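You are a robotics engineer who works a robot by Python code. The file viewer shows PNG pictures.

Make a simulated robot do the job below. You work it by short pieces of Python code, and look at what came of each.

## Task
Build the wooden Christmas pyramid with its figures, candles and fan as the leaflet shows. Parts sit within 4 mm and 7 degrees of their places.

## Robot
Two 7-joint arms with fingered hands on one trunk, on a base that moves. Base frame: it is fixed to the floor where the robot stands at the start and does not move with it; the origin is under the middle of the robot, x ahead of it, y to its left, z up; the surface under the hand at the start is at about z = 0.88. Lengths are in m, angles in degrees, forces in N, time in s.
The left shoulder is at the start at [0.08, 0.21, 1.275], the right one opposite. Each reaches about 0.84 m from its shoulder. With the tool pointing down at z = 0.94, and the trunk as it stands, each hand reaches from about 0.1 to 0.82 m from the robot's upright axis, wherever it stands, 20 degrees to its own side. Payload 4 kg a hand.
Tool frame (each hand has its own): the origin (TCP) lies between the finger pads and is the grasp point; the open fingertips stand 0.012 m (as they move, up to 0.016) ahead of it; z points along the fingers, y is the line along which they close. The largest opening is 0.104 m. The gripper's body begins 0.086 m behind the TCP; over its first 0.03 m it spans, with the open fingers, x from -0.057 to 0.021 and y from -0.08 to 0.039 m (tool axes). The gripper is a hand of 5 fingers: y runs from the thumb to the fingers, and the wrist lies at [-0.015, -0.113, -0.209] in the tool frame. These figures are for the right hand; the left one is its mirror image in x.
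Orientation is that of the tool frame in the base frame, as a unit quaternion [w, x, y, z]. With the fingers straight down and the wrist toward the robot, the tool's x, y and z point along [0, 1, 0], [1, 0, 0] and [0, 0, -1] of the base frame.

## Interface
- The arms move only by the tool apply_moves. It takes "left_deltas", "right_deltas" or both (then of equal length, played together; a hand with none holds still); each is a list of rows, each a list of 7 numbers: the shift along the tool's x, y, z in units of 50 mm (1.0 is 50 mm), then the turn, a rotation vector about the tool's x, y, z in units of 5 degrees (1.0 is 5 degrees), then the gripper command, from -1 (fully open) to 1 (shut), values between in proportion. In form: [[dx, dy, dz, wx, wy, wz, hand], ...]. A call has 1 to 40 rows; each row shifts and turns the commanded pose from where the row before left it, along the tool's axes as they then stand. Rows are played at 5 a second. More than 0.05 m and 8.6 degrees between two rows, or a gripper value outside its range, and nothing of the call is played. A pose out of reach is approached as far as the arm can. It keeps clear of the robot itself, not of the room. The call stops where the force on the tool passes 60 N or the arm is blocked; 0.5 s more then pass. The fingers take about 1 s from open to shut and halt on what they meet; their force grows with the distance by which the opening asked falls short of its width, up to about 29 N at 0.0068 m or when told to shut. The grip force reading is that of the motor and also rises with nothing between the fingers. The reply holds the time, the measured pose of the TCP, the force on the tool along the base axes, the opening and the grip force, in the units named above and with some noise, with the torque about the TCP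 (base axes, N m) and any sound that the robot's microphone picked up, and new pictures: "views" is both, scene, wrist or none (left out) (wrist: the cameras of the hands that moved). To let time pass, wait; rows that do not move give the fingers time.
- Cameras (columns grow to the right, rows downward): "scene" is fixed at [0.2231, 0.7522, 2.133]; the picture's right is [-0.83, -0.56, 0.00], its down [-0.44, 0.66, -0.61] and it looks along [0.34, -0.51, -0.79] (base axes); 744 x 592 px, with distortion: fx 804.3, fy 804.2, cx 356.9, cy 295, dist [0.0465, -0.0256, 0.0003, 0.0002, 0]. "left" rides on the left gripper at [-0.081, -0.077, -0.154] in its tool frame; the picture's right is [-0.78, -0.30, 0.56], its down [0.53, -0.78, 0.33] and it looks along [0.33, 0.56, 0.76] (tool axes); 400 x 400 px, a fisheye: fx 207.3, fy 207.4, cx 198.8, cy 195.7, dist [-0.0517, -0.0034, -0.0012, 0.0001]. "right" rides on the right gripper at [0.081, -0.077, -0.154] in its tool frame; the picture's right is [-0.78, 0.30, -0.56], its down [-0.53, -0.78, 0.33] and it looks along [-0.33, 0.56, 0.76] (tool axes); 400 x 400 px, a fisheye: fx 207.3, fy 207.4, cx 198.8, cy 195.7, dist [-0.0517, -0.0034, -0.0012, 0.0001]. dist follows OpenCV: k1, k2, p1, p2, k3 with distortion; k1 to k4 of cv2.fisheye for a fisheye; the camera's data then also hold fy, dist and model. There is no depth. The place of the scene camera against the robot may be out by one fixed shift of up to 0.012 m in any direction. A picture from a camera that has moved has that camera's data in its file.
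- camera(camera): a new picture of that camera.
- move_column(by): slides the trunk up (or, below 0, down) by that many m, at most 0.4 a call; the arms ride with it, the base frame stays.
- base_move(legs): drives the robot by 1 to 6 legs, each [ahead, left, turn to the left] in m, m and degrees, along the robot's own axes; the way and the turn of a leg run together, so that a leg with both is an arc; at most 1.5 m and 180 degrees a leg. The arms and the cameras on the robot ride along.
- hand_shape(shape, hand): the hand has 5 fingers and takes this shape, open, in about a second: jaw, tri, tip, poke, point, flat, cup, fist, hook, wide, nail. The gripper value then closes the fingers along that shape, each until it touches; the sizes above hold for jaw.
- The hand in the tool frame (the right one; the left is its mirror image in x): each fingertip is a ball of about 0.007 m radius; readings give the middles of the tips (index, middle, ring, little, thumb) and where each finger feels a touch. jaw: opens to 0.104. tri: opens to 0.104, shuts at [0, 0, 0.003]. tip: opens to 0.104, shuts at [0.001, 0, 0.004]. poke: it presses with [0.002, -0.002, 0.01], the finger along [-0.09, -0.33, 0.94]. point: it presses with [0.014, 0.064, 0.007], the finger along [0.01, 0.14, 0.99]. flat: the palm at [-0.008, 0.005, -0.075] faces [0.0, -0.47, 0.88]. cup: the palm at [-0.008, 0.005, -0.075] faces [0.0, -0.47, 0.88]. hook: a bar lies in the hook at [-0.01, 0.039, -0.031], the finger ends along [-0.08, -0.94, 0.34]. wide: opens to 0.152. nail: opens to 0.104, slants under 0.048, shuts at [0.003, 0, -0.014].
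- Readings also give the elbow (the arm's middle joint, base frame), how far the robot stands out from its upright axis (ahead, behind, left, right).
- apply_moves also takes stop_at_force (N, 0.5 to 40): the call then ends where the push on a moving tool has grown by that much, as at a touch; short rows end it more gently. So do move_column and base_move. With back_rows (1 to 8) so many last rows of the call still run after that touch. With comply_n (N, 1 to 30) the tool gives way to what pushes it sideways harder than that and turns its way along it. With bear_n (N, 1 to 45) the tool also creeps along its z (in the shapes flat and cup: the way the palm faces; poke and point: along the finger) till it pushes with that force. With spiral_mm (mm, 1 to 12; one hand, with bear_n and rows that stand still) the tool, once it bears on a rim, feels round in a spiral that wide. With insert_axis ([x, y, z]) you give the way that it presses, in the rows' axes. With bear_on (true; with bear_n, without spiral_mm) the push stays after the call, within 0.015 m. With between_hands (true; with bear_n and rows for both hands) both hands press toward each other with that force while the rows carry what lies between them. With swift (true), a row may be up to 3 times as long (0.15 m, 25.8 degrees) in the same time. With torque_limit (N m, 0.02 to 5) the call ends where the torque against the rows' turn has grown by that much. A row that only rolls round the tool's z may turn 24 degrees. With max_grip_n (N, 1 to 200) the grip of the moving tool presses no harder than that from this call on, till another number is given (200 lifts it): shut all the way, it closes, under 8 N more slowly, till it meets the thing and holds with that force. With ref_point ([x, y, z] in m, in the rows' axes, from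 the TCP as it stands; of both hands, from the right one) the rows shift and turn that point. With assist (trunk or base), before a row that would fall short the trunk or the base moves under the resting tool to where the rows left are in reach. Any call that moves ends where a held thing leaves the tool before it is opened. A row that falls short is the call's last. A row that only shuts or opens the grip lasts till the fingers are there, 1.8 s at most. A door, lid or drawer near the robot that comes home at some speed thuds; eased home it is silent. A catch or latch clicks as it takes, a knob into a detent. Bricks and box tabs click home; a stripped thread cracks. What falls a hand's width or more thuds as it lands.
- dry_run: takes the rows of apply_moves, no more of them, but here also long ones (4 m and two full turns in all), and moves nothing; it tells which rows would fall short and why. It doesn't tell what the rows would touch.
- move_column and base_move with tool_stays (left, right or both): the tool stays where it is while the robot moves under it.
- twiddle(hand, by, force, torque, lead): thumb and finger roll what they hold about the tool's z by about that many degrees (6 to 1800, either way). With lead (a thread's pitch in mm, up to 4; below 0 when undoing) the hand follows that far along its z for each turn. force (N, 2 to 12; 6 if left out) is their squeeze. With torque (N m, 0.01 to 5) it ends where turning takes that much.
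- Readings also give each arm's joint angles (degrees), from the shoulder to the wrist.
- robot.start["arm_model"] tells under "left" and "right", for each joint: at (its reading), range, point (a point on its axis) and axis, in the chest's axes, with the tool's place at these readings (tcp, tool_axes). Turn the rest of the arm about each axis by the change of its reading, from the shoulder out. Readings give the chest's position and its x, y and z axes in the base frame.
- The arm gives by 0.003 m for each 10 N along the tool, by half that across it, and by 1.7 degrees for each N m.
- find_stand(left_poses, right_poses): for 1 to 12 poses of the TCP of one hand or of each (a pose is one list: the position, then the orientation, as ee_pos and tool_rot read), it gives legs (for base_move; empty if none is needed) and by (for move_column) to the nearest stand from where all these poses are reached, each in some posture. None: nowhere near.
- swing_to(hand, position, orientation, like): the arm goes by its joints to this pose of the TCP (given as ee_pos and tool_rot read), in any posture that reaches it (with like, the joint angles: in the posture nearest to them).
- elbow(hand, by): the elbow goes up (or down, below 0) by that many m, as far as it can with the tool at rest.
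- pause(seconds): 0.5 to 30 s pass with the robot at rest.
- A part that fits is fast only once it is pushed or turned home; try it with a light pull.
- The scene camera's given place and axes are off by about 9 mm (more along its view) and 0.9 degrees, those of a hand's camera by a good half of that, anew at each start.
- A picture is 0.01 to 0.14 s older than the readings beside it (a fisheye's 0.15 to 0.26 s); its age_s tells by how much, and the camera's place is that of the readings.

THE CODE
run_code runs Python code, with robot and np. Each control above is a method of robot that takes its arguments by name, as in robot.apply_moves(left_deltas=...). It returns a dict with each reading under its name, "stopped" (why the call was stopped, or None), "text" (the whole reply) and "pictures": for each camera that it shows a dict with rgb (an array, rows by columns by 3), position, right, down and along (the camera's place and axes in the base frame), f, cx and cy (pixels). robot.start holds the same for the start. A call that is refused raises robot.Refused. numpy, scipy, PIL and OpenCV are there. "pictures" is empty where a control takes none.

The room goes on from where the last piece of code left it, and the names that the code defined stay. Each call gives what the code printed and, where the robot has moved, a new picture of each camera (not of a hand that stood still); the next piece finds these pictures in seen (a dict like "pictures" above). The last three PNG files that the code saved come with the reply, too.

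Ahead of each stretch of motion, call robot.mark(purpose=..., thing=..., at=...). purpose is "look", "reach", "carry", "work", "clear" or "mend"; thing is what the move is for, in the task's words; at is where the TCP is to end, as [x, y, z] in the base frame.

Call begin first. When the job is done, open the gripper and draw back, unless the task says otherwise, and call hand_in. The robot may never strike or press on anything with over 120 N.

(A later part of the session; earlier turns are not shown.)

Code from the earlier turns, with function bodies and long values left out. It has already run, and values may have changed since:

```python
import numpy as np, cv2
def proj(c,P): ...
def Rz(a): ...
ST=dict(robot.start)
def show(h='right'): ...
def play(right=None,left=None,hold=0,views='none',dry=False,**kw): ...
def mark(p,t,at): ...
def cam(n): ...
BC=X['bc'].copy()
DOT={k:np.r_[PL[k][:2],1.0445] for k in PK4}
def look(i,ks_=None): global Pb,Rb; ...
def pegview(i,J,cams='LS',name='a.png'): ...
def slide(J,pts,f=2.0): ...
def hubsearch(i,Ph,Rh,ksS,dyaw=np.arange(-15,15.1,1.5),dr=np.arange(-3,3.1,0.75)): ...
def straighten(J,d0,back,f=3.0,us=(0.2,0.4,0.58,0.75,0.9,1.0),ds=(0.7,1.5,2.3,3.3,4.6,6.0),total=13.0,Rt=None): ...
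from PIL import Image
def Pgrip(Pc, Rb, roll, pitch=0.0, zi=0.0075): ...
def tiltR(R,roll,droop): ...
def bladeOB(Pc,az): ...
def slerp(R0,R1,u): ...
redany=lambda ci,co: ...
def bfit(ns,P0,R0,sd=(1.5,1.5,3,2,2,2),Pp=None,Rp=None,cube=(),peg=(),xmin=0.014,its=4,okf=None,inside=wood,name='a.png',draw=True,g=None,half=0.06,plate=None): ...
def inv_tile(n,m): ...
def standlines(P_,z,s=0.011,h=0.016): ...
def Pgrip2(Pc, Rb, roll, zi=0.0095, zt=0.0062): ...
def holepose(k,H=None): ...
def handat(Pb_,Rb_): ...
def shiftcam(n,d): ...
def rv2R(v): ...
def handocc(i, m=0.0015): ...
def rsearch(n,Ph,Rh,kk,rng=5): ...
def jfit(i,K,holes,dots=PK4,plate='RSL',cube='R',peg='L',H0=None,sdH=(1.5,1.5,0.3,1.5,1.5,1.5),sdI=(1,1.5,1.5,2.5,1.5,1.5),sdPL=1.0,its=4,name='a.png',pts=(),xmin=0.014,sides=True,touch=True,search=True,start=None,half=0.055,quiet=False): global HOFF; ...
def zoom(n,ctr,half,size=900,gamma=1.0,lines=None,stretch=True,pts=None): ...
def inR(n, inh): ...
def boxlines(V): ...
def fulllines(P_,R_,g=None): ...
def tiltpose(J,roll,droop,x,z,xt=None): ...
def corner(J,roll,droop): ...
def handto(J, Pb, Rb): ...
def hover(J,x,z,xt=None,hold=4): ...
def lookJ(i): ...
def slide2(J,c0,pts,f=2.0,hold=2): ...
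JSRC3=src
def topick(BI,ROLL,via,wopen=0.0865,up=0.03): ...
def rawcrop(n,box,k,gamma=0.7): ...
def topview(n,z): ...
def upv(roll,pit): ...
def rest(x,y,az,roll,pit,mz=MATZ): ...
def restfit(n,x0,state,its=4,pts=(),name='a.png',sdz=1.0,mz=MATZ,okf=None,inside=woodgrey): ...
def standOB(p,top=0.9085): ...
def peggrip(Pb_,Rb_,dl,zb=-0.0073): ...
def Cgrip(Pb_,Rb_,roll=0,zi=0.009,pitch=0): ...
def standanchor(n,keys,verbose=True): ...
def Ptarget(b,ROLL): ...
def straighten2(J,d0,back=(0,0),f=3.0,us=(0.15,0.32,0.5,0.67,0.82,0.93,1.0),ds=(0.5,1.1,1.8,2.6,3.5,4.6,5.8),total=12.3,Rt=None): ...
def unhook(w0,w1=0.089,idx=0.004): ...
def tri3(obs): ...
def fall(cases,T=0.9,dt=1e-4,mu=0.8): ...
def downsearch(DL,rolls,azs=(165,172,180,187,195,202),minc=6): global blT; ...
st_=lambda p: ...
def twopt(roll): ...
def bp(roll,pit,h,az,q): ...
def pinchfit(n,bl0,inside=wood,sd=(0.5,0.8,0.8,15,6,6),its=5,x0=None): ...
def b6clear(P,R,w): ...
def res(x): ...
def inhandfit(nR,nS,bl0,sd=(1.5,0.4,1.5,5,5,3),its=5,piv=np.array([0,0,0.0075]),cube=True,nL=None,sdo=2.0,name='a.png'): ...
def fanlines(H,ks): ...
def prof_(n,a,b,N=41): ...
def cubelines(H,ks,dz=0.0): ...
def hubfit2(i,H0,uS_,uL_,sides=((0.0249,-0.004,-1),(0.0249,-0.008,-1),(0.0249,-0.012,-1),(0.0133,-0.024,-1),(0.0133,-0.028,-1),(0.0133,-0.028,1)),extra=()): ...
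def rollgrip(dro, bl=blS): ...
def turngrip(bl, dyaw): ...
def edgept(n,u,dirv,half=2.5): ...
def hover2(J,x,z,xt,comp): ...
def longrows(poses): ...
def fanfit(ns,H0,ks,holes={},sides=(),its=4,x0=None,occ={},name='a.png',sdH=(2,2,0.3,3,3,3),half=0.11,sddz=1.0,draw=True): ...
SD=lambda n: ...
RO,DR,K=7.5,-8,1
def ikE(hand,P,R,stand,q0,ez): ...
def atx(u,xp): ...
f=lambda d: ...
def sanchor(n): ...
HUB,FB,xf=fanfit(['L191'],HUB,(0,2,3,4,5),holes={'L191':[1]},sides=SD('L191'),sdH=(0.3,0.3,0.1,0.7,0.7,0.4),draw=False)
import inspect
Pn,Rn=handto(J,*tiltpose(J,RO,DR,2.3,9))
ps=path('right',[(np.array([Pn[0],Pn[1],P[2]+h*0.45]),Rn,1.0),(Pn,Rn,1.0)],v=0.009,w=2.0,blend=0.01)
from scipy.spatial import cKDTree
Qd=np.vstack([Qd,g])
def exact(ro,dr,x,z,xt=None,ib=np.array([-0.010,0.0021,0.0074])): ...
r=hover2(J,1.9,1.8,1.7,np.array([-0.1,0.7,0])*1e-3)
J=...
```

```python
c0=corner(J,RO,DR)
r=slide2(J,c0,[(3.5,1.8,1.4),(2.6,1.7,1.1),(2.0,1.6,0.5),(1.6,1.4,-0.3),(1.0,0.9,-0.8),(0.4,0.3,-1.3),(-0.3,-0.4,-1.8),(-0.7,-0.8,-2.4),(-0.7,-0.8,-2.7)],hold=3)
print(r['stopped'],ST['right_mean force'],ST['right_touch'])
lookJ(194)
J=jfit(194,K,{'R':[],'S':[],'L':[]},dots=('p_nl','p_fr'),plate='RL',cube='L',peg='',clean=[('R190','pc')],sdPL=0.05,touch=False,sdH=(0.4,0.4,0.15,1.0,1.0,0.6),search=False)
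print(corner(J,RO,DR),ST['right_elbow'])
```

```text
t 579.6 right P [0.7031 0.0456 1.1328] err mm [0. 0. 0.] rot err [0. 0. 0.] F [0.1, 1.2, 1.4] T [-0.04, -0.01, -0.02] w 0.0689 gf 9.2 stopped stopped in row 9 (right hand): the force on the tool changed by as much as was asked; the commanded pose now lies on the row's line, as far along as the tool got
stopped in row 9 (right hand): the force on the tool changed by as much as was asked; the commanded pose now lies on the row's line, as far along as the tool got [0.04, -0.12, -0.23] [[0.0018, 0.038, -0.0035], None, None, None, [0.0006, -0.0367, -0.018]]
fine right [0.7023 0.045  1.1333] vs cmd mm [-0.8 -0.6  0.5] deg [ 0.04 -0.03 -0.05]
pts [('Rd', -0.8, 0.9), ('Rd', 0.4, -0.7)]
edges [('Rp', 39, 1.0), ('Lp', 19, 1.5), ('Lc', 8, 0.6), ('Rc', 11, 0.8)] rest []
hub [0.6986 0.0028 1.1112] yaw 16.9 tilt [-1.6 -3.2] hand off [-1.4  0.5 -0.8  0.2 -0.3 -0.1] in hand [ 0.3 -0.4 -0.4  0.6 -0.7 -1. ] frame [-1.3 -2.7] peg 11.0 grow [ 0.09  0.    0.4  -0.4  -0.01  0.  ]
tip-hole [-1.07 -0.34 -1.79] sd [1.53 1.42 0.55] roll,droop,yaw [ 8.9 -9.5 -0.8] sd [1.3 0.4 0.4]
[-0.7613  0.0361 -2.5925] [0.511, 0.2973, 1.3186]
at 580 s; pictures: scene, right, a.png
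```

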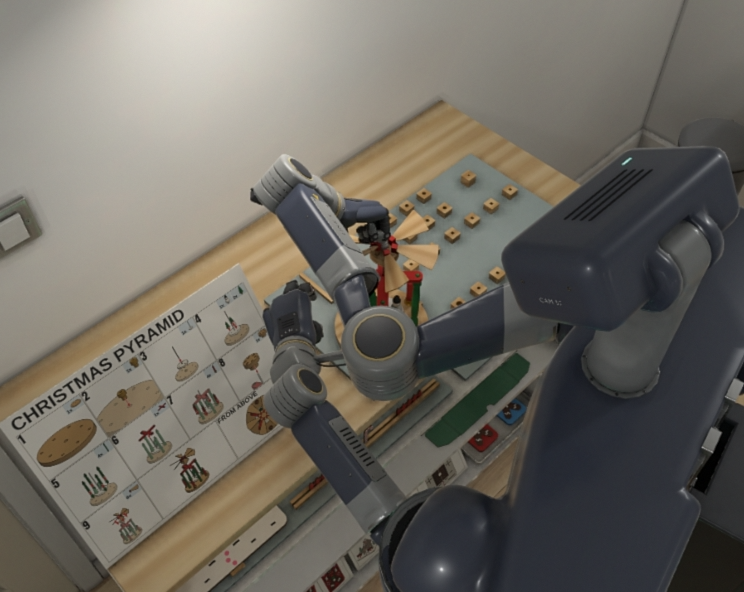

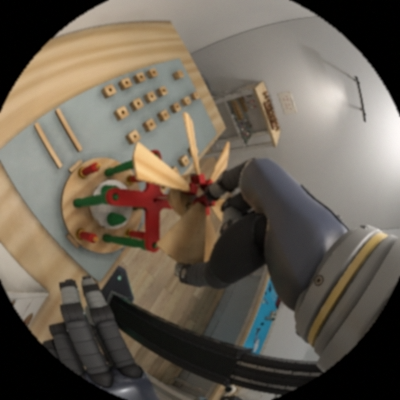

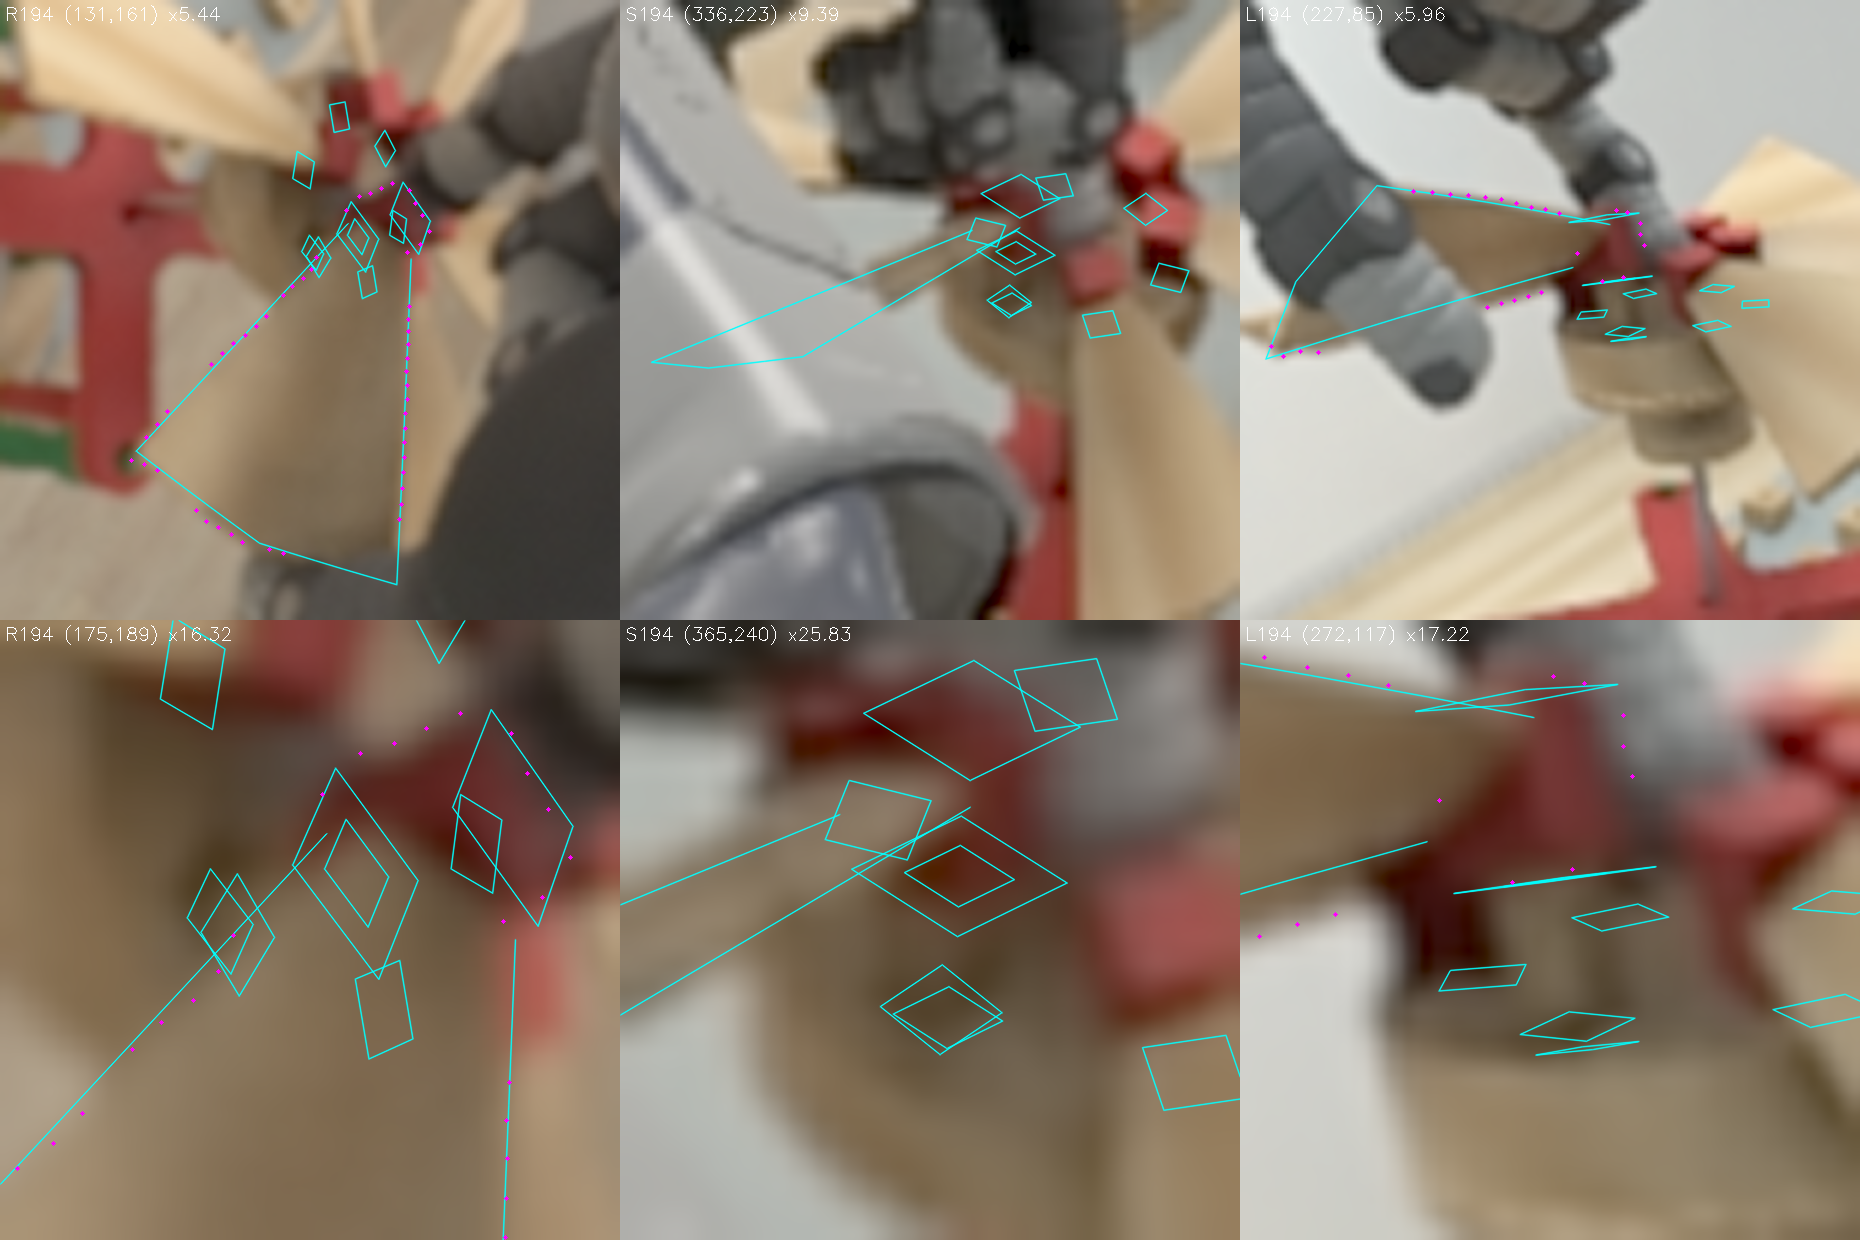

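```python
try: print(JSRC3[:6000])
except Exception as e: print(e)
ctr=holepose(1)['Hk']+[0,0,0.004]
im=np.vstack([np.hstack([zoom(n+'193',ctr,0.03,size=600,gamma=0.7) for n in 'RSL']),np.hstack([zoom(n+'194',ctr,0.03,size=600,gamma=0.7) for n in 'RSL'])])
Image.fromarray(im).save('a.png')
```

```text
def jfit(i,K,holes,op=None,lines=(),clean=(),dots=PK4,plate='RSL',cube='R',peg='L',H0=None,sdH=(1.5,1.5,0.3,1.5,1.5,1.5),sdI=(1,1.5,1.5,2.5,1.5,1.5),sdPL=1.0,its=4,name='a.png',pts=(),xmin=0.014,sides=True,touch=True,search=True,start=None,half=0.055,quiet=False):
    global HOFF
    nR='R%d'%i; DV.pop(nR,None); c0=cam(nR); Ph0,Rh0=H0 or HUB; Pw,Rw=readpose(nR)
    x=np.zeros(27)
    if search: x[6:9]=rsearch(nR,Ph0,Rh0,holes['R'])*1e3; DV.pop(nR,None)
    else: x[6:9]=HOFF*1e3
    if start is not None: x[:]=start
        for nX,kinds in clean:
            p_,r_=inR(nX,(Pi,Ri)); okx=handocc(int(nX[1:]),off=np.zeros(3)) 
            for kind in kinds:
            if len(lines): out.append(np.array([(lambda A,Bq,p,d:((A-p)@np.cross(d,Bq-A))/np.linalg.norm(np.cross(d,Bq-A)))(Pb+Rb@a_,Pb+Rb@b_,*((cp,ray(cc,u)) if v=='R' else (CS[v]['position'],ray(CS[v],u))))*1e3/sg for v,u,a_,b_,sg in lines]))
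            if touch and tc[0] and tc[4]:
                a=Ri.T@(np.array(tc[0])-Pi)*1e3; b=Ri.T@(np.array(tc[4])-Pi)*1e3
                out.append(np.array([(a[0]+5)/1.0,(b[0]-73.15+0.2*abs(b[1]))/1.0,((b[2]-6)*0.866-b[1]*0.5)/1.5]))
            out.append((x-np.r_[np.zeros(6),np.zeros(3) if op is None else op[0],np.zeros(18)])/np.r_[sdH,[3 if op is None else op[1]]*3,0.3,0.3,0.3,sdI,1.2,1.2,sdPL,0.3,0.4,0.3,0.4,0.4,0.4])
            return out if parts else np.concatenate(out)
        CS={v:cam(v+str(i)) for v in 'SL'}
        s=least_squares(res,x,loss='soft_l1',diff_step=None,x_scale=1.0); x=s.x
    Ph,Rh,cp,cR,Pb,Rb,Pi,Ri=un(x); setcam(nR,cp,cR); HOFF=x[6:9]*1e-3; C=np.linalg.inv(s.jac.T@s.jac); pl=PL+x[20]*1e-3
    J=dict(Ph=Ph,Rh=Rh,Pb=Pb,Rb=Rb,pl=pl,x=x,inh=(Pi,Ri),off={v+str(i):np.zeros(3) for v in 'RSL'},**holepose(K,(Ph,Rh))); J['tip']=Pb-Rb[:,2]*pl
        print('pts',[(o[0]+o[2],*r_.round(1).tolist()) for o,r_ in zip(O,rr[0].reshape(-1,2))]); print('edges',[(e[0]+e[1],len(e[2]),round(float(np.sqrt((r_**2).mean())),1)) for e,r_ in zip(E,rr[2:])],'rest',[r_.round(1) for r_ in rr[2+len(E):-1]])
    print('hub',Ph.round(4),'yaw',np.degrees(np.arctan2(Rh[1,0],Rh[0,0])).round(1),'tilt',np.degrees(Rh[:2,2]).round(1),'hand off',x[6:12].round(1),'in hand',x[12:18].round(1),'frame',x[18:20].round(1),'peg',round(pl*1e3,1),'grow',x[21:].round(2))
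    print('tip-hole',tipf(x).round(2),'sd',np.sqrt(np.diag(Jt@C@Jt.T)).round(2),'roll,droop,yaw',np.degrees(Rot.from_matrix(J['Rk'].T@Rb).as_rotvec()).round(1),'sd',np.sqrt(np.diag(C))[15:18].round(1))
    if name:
at 580 s; pictures: a.png
```

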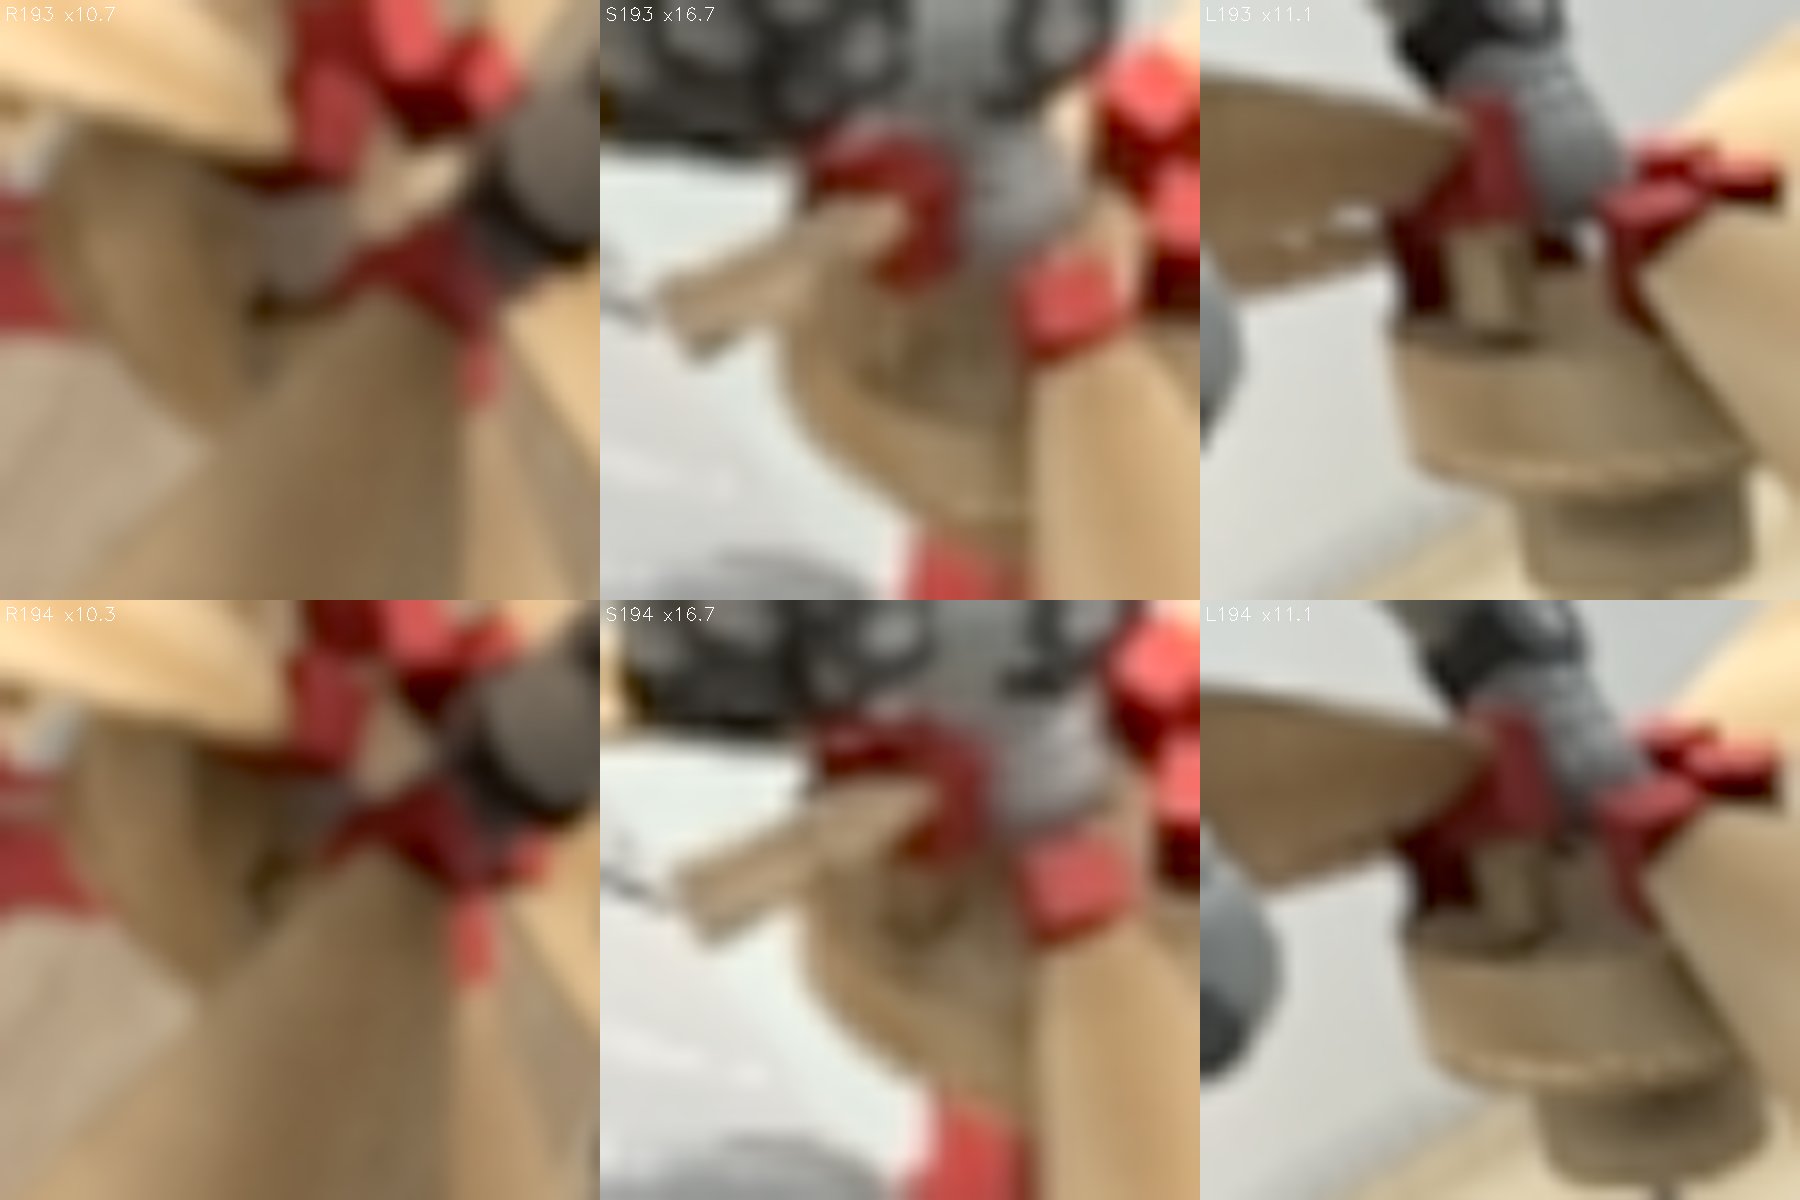

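```python
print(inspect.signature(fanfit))
H193=(np.array([0.7002,0.0028,1.1112]),HUB[1])
try:
    Ha,Ba,xa=fanfit(['L193','S193','R193'],H193,[0,2,3,4,5],holes={},sides=SD('L193'),name='a.png')
    H0_=(np.array([0.6995,0.0035,1.1112]),rv2R([-5.5,1.0,0])@HUB[1])
    Hb,Bb,xb=fanfit(['L194','S194','R194'],H0_,[0,2,3,4,5],holes={},sides=SD('L194'),name='b.png')
except Exception as e:
    import traceback; traceback.print_exc()
```

```text
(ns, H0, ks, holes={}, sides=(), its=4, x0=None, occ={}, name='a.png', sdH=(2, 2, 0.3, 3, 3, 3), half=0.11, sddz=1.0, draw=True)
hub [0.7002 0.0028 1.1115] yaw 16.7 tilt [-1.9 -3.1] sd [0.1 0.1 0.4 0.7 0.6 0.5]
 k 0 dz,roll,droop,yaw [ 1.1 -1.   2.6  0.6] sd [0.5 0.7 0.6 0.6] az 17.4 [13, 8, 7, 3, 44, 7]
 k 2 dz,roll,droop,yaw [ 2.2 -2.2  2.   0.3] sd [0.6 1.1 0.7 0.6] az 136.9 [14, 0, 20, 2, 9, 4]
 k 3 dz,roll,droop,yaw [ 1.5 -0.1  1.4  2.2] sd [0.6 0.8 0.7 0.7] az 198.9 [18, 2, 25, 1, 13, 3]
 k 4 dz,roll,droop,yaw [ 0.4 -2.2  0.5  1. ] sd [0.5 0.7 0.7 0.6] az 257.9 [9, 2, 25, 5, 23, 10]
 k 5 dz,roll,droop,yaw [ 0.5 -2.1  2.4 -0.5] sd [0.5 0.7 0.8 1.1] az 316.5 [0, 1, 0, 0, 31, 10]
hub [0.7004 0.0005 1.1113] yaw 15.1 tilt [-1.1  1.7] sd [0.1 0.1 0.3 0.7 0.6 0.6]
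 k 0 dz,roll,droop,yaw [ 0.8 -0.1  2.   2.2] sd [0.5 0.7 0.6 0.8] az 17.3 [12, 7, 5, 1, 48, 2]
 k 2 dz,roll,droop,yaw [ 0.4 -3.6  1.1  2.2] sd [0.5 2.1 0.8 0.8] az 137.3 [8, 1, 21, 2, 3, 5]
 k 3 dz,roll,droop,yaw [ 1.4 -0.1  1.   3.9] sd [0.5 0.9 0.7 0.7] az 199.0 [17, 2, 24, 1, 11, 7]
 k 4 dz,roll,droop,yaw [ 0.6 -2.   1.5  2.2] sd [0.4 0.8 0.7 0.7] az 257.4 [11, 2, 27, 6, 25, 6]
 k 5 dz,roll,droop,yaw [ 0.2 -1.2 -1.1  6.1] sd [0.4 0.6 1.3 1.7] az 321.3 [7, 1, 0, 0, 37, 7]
at 580 s; pictures: a.png, b.png
```

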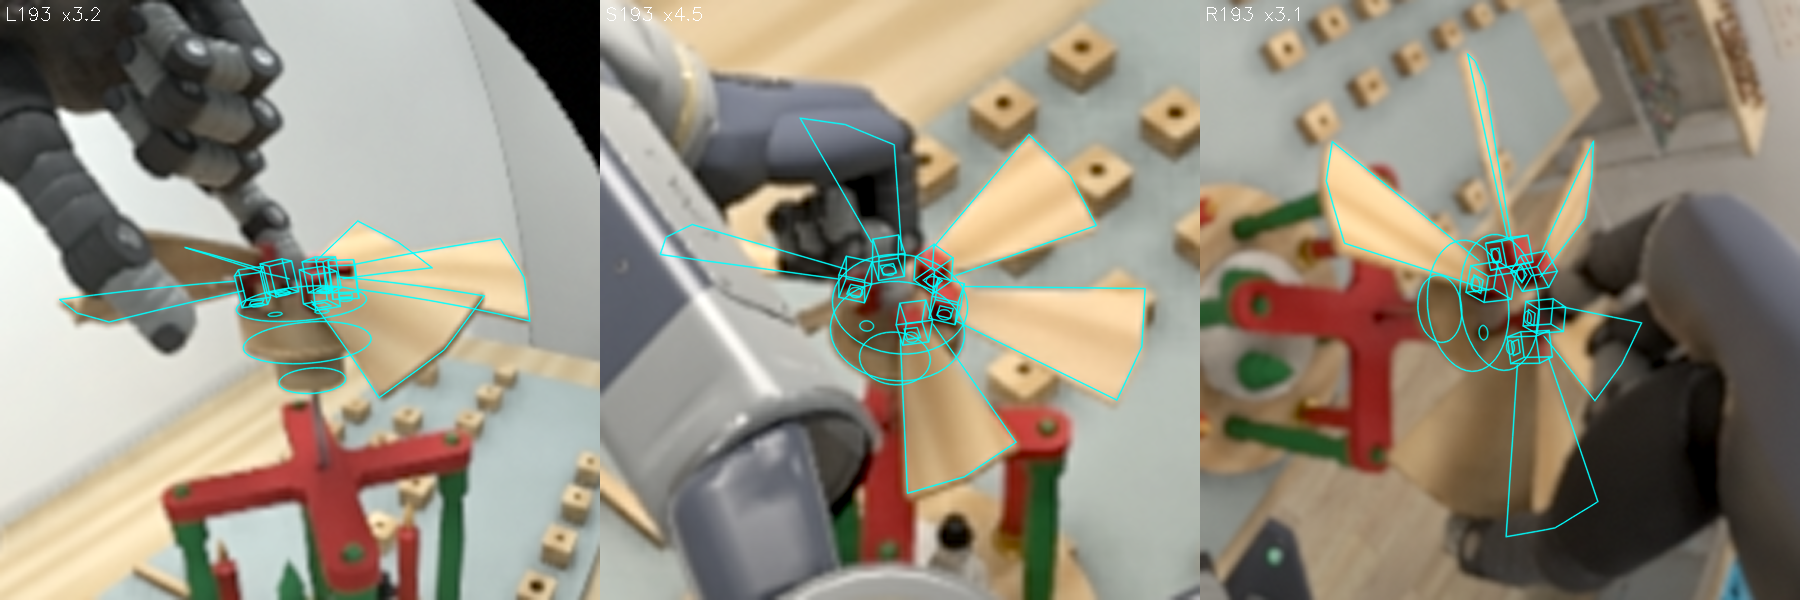

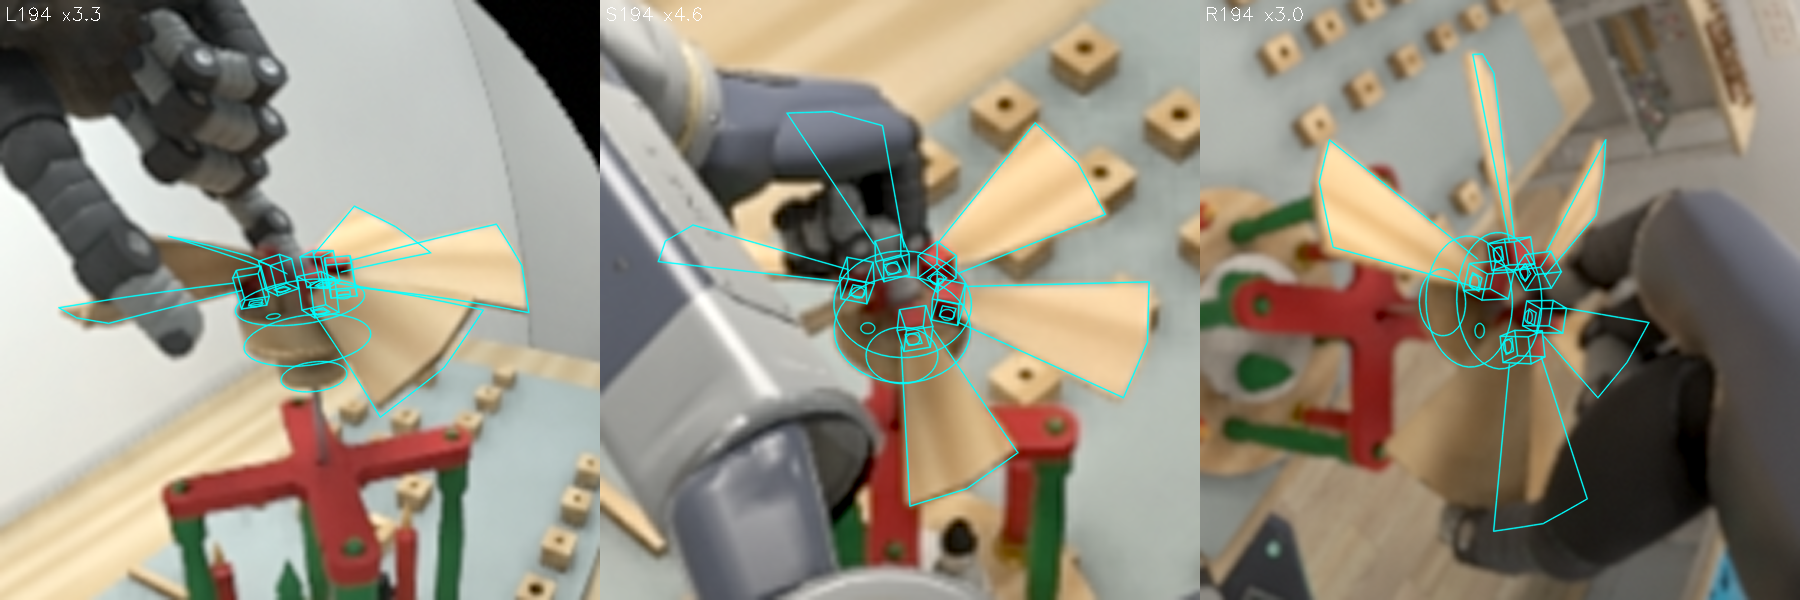

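```python
Rh_=Hb[1]@Rz(1.4)
Hn=(Hb[0],Rh_)
HOFF=np.array([0.8,-0.7,-0.25])*1e-3
J=jfit(194,K,{'R':[],'S':[],'L':[]},dots=('p_nl','p_fr'),plate='RL',cube='L',peg='L',clean=[('R190','pc')],H0=Hn,sdPL=0.05,touch=False,sdH=(0.3,0.3,0.15,0.7,0.7,0.4),search=False,op=(np.array([0.8,-0.7,-0.25]),0.5))
print(corner(J,RO,DR))
```

```text
pts [('Rd', -0.9, 0.8), ('Rd', 0.8, -0.4)]
edges [('Rp', 39, 1.0), ('Lp', 20, 1.6), ('Lc', 7, 0.6), ('Lg', 6, 1.2), ('Rc', 9, 0.7)] rest []
hub [0.7001 0.0004 1.1113] yaw 16.5 tilt [-2.3  1.5] hand off [ 0.4 -0.8 -0.4  0.4 -0.2 -0.2] in hand [-0.6  0.3 -1.2  0.9 -0.6 -0.8] frame [-0.  -3.9] peg 11.0 grow [ 0.16  0.    0.35 -0.16  0.07  0.36]
tip-hole [-0.55  0.68 -1.23] sd [0.57 0.59 0.37] roll,droop,yaw [ 11.2 -13.9   0. ] sd [1.3 0.4 0.4]
[-0.138   1.0579 -2.3053]
at 580 s; pictures: a.png
```

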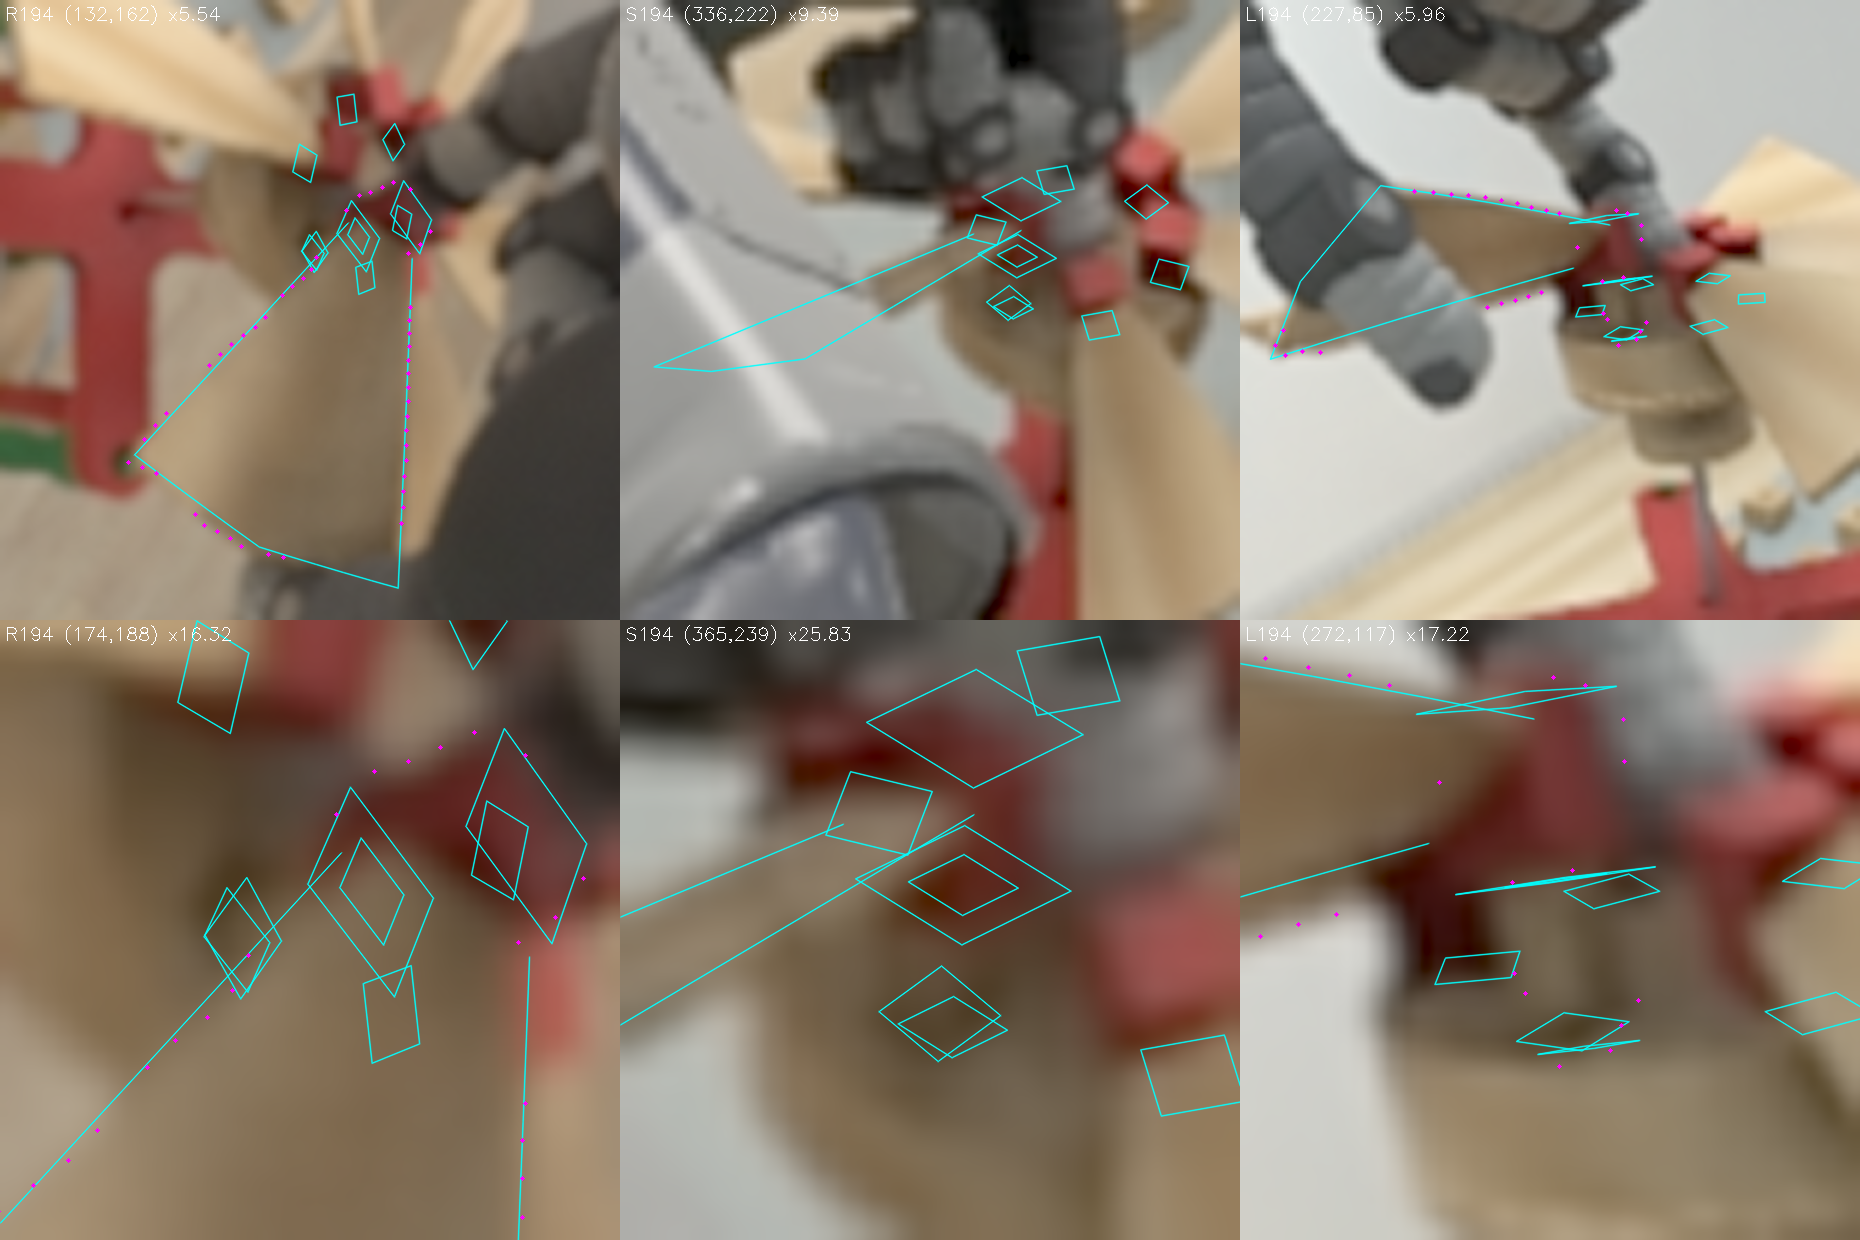

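```python
def crop2(n,x0,y0,w,h,k,gamma=0.7,lo=20,hi=190,sharp=0):
    a=cam(n)['f32'].astype(np.float32)
    if sharp: a=a+sharp*(a-cv2.GaussianBlur(a,(0,0),1.0))
    a=a[y0:y0+h,x0:x0+w]; a=cv2.resize(a,(w*k,h*k),interpolation=cv2.INTER_LANCZOS4)
    a=(np.clip((a-lo)/(hi-lo),0,1)**gamma*255).astype(np.uint8).copy()
    for x in range(x0+(-x0)%5,x0+w,5):
        for y in range(y0+(-y0)%5,y0+h,5): cv2.drawMarker(a,(int((x-x0+0.5)*k),int((y-y0+0.5)*k)),(0,255,255),cv2.MARKER_CROSS,5,1)
    for x in range(x0+(-x0)%5,x0+w,5): cv2.putText(a,str(x),(int((x-x0+0.5)*k)-14,12),0,0.45,(255,255,0),1)
    for y in range(y0+(-y0)%5,y0+h,5): cv2.putText(a,str(y),(0,int((y-y0+0.5)*k)+4),0,0.45,(255,255,0),1)
    cv2.putText(a,n,(40,40),0,0.7,(255,255,255),1)
    return a
im=np.vstack([np.hstack([crop2('L%d'%i,276,112,30,35,20,sharp=1.5,hi=170) for i in (192,193,194)]),np.hstack([crop2('S%d'%i,366,243,20,18,30,sharp=1.2,hi=170) for i in (192,193,194)])])
Image.fromarray(im).save('a.png')
print(BC, DOT)
```

```text
[0.7016 0.0064 0.9062] {'p_fl': array([0.7521, 0.0386, 1.0445]), 'p_nl': array([0.6694, 0.0572, 1.0445]), 'p_nr': array([ 0.6505, -0.0256,  1.0445]), 'p_fr': array([ 0.734 , -0.0443,  1.0445])}
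at 580 s; pictures: a.png
```

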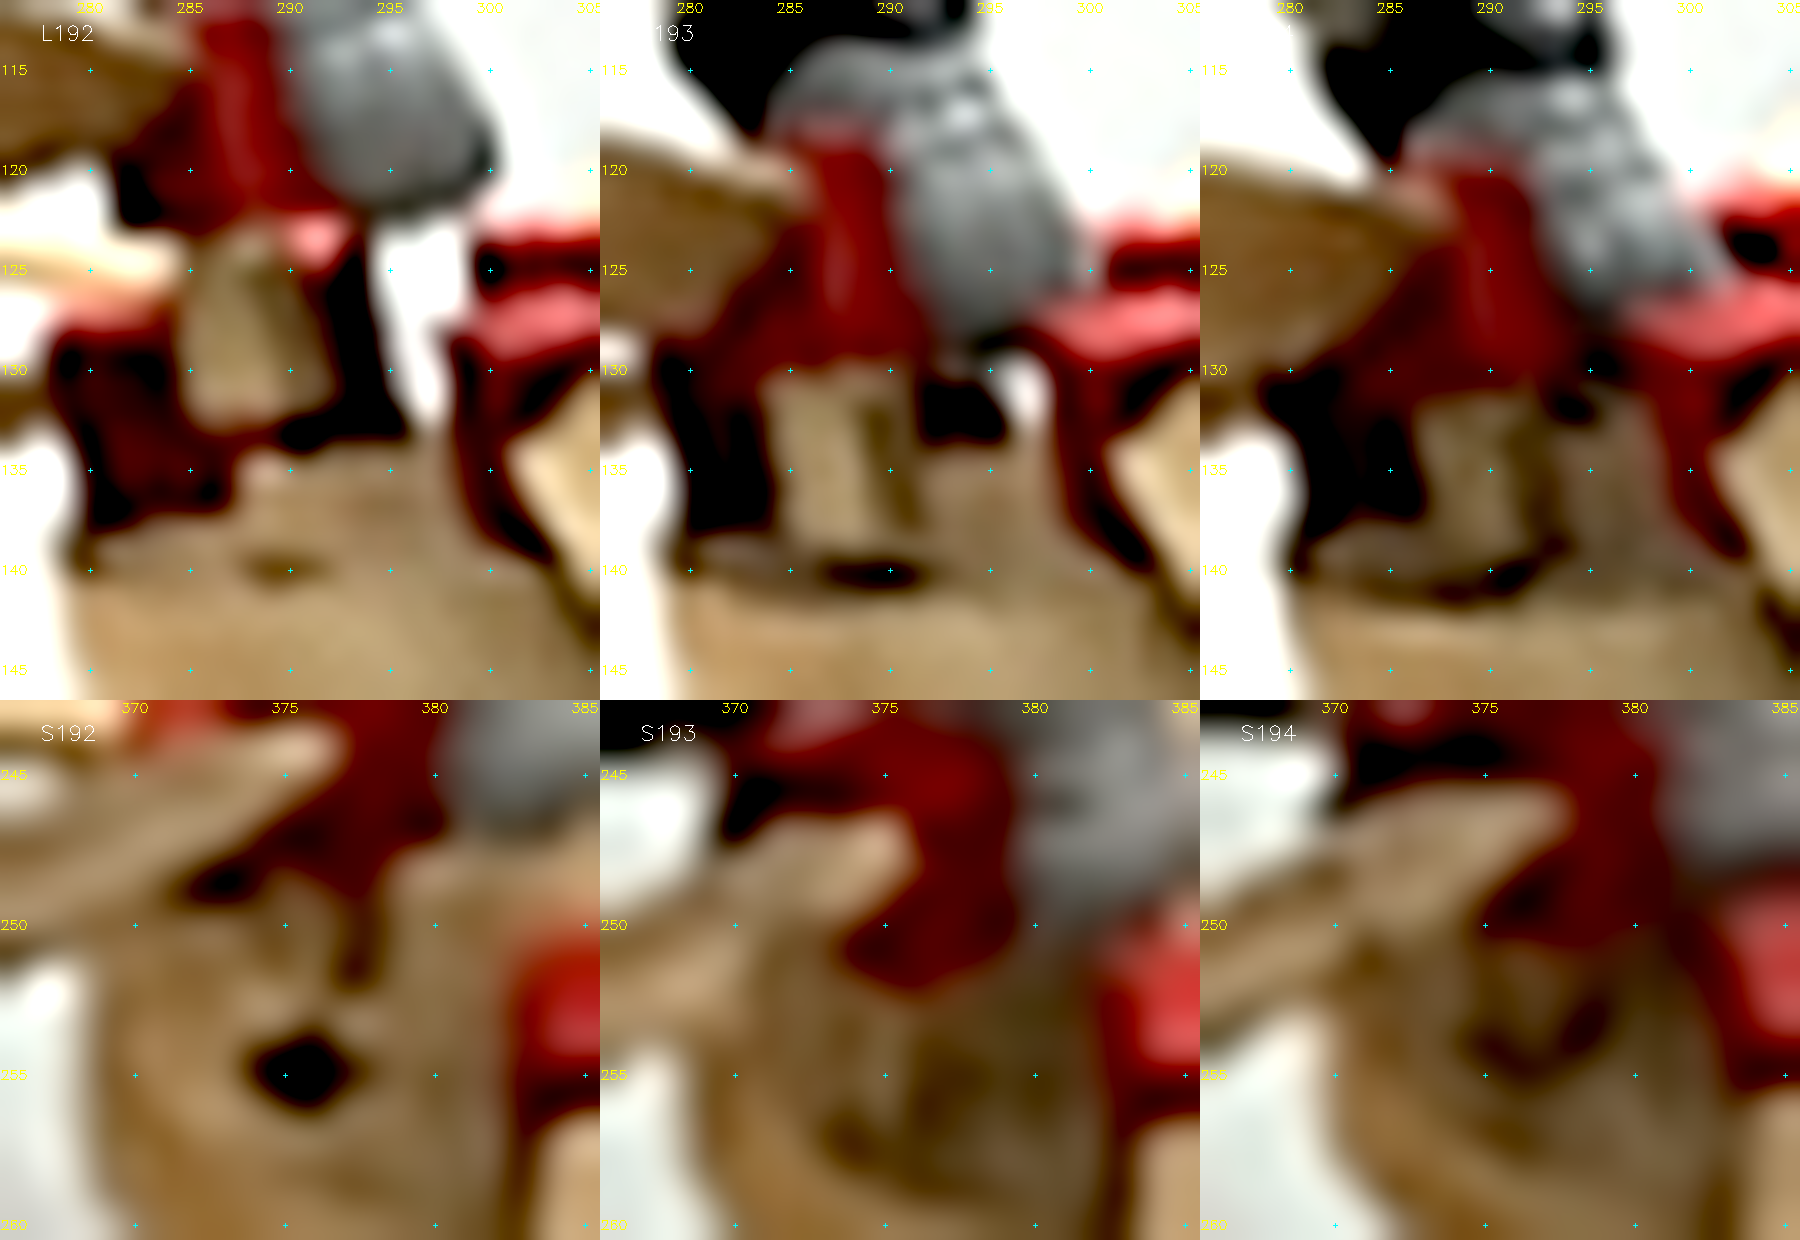

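```python
np.set_printoptions(linewidth=220)
for n in ('S192','S194'):
    a=cam(n)['f32'].astype(float)[...,1]; print(n); print('    ',np.arange(370,384)); 
    for y in range(249,260): print(y,a[y,370:384].round().astype(int))
for n in ('L192','L193','L194'):
    a=cam(n)['f32'].astype(float)[...,1]; print(n); print('    ',np.arange(283,297)); 
    for y in range(135,145): print(y,a[y,283:297].round().astype(int))
for n in ('R192','R193','R194'):
    c=cam(n); u=proj(c,(holepose(1,Hn) if n=='R194' else holepose(1,H193))['Hk'])[0]; print(n,u.round(1))
im=np.hstack([crop2('R%d'%i,int(proj(cam('R%d'%i),holepose(1,H193)['Hk'])[0][0])-12,int(proj(cam('R%d'%i),holepose(1,H193)['Hk'])[0][1])-15,30,30,20,sharp=1.5,hi=170) for i in (192,193,194)])
Image.fromarray(im).save('a.png')
```

```text
S192
     [370 371 372 373 374 375 376 377 378 379 380 381 382 383]
249 [67 52 35 26 30 38 34 26 32 54 65 64 64 69]
250 [63 57 54 52 46 46 46 36 35 54 62 60 60 60]
251 [68 63 61 60 55 51 51 36 39 56 63 60 55 46]
252 [68 64 62 64 67 62 55 41 46 58 62 59 50 35]
253 [69 68 66 68 70 62 50 56 61 60 61 55 45 28]
254 [72 73 70 66 49 33 25 44 56 59 58 53 44 27]
255 [70 74 74 67 38 16 15 31 48 56 54 51 41 23]
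256 [67 72 78 76 59 38 32 49 59 60 54 53 44 24]
257 [68 66 72 74 70 65 61 60 61 61 58 56 49 33]
258 [73 66 66 68 68 65 62 58 59 61 60 56 50 41]
259 [77 69 66 67 68 68 66 60 59 59 59 55 48 47]
S194
     [370 371 372 373 374 375 376 377 378 379 380 381 382 383]
249 [64 71 74 74 62 40 17  8 12 12 14 20 25 28]
250 [71 64 66 62 48 29 18 14 15 18 20 21 21 28]
251 [67 51 51 50 44 34 32 27 24 23 24 23 20 22]
252 [60 51 48 48 44 36 35 33 28 25 27 26 24 20]
253 [72 56 49 48 43 34 33 32 25 25 32 31 28 22]
254 [85 59 50 48 40 29 28 29 25 31 37 36 34 24]
255 [88 65 55 51 46 36 29 30 36 42 43 40 38 29]
256 [92 70 62 55 49 43 38 40 45 50 50 45 45 39]
257 [98 73 66 60 54 45 41 44 48 50 54 52 50 48]
258 [114  81  66  61  61  58  50  50  51  52  55  54  51  49]
259 [138 102  71  62  60  60  61  60  59  58  56  52  48  46]
L192
     [283 284 285 286 287 288 289 290 291 292 293 294 295 296]
135 [ 9 10 11 10 27 59 75 67 62 65 64 66 66 66]
136 [ 8  9 10 10 31 64 79 78 76 75 72 69 69 68]
137 [21 25 26 30 47 70 80 80 80 77 72 69 68 68]
138 [46 54 60 64 69 77 80 80 80 80 76 74 73 73]
139 [64 69 74 77 75 71 70 71 74 78 79 78 78 76]
140 [72 76 78 81 78 68 60 61 67 76 83 84 84 83]
141 [81 81 84 86 86 81 74 76 83 87 90 90 89 87]
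142 [90 89 90 90 92 92 91 92 95 96 96 95 93 90]
143 [ 95  93  93  93  92  93  94  95  97  98 100 100  97  93]
144 [ 96  93  91  90  90  91  92  94  95  98  99 100  98  95]
L193
     [283 284 285 286 287 288 289 290 291 292 293 294 295 296]
135 [ 5 27 57 75 80 78 58 46 44 50 58 60 63 66]
136 [ 5 22 53 75 81 80 62 49 46 57 65 66 66 68]
137 [ 9 26 54 74 80 80 65 51 46 55 64 65 64 66]
138 [26 32 50 68 74 75 65 54 49 55 62 64 64 67]
139 [44 43 47 54 53 54 50 47 50 55 61 64 65 67]
140 [50 48 47 45 37 33 30 29 36 48 57 64 67 70]
141 [60 56 53 50 46 42 40 41 47 58 66 70 71 75]
142 [78 74 71 67 67 67 68 73 75 81 85 85 82 82]
143 [91 90 88 86 85 83 84 87 90 93 96 97 94 91]
144 [93 91 90 88 87 85 86 91 93 96 97 98 98 94]
L194
     [283 284 285 286 287 288 289 290 291 292 293 294 295 296]
135 [ 3  3  2 13 35 49 51 52 43 36 36 42 47 48]
136 [ 4  3  2  9 30 47 53 54 44 36 33 41 46 46]
137 [12 14 12 15 31 46 53 55 45 34 32 39 45 46]
138 [30 33 32 32 38 45 50 52 45 34 30 35 44 45]
139 [44 42 41 40 40 42 44 44 39 32 28 33 42 45]
140 [46 42 42 41 39 37 36 31 25 28 36 42 45 47]
141 [52 46 42 41 36 33 32 30 30 41 49 51 52 53]
142 [68 64 60 58 54 49 48 51 53 61 66 66 65 66]
143 [82 83 84 85 84 80 77 76 75 78 80 80 80 82]
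144 [87 86 86 87 86 85 85 84 83 86 87 86 84 84]
R192 [181.3 205.1]
R193 [186.9 203.2]
R194 [188.1 206.9]
at 580 s; pictures: a.png
```

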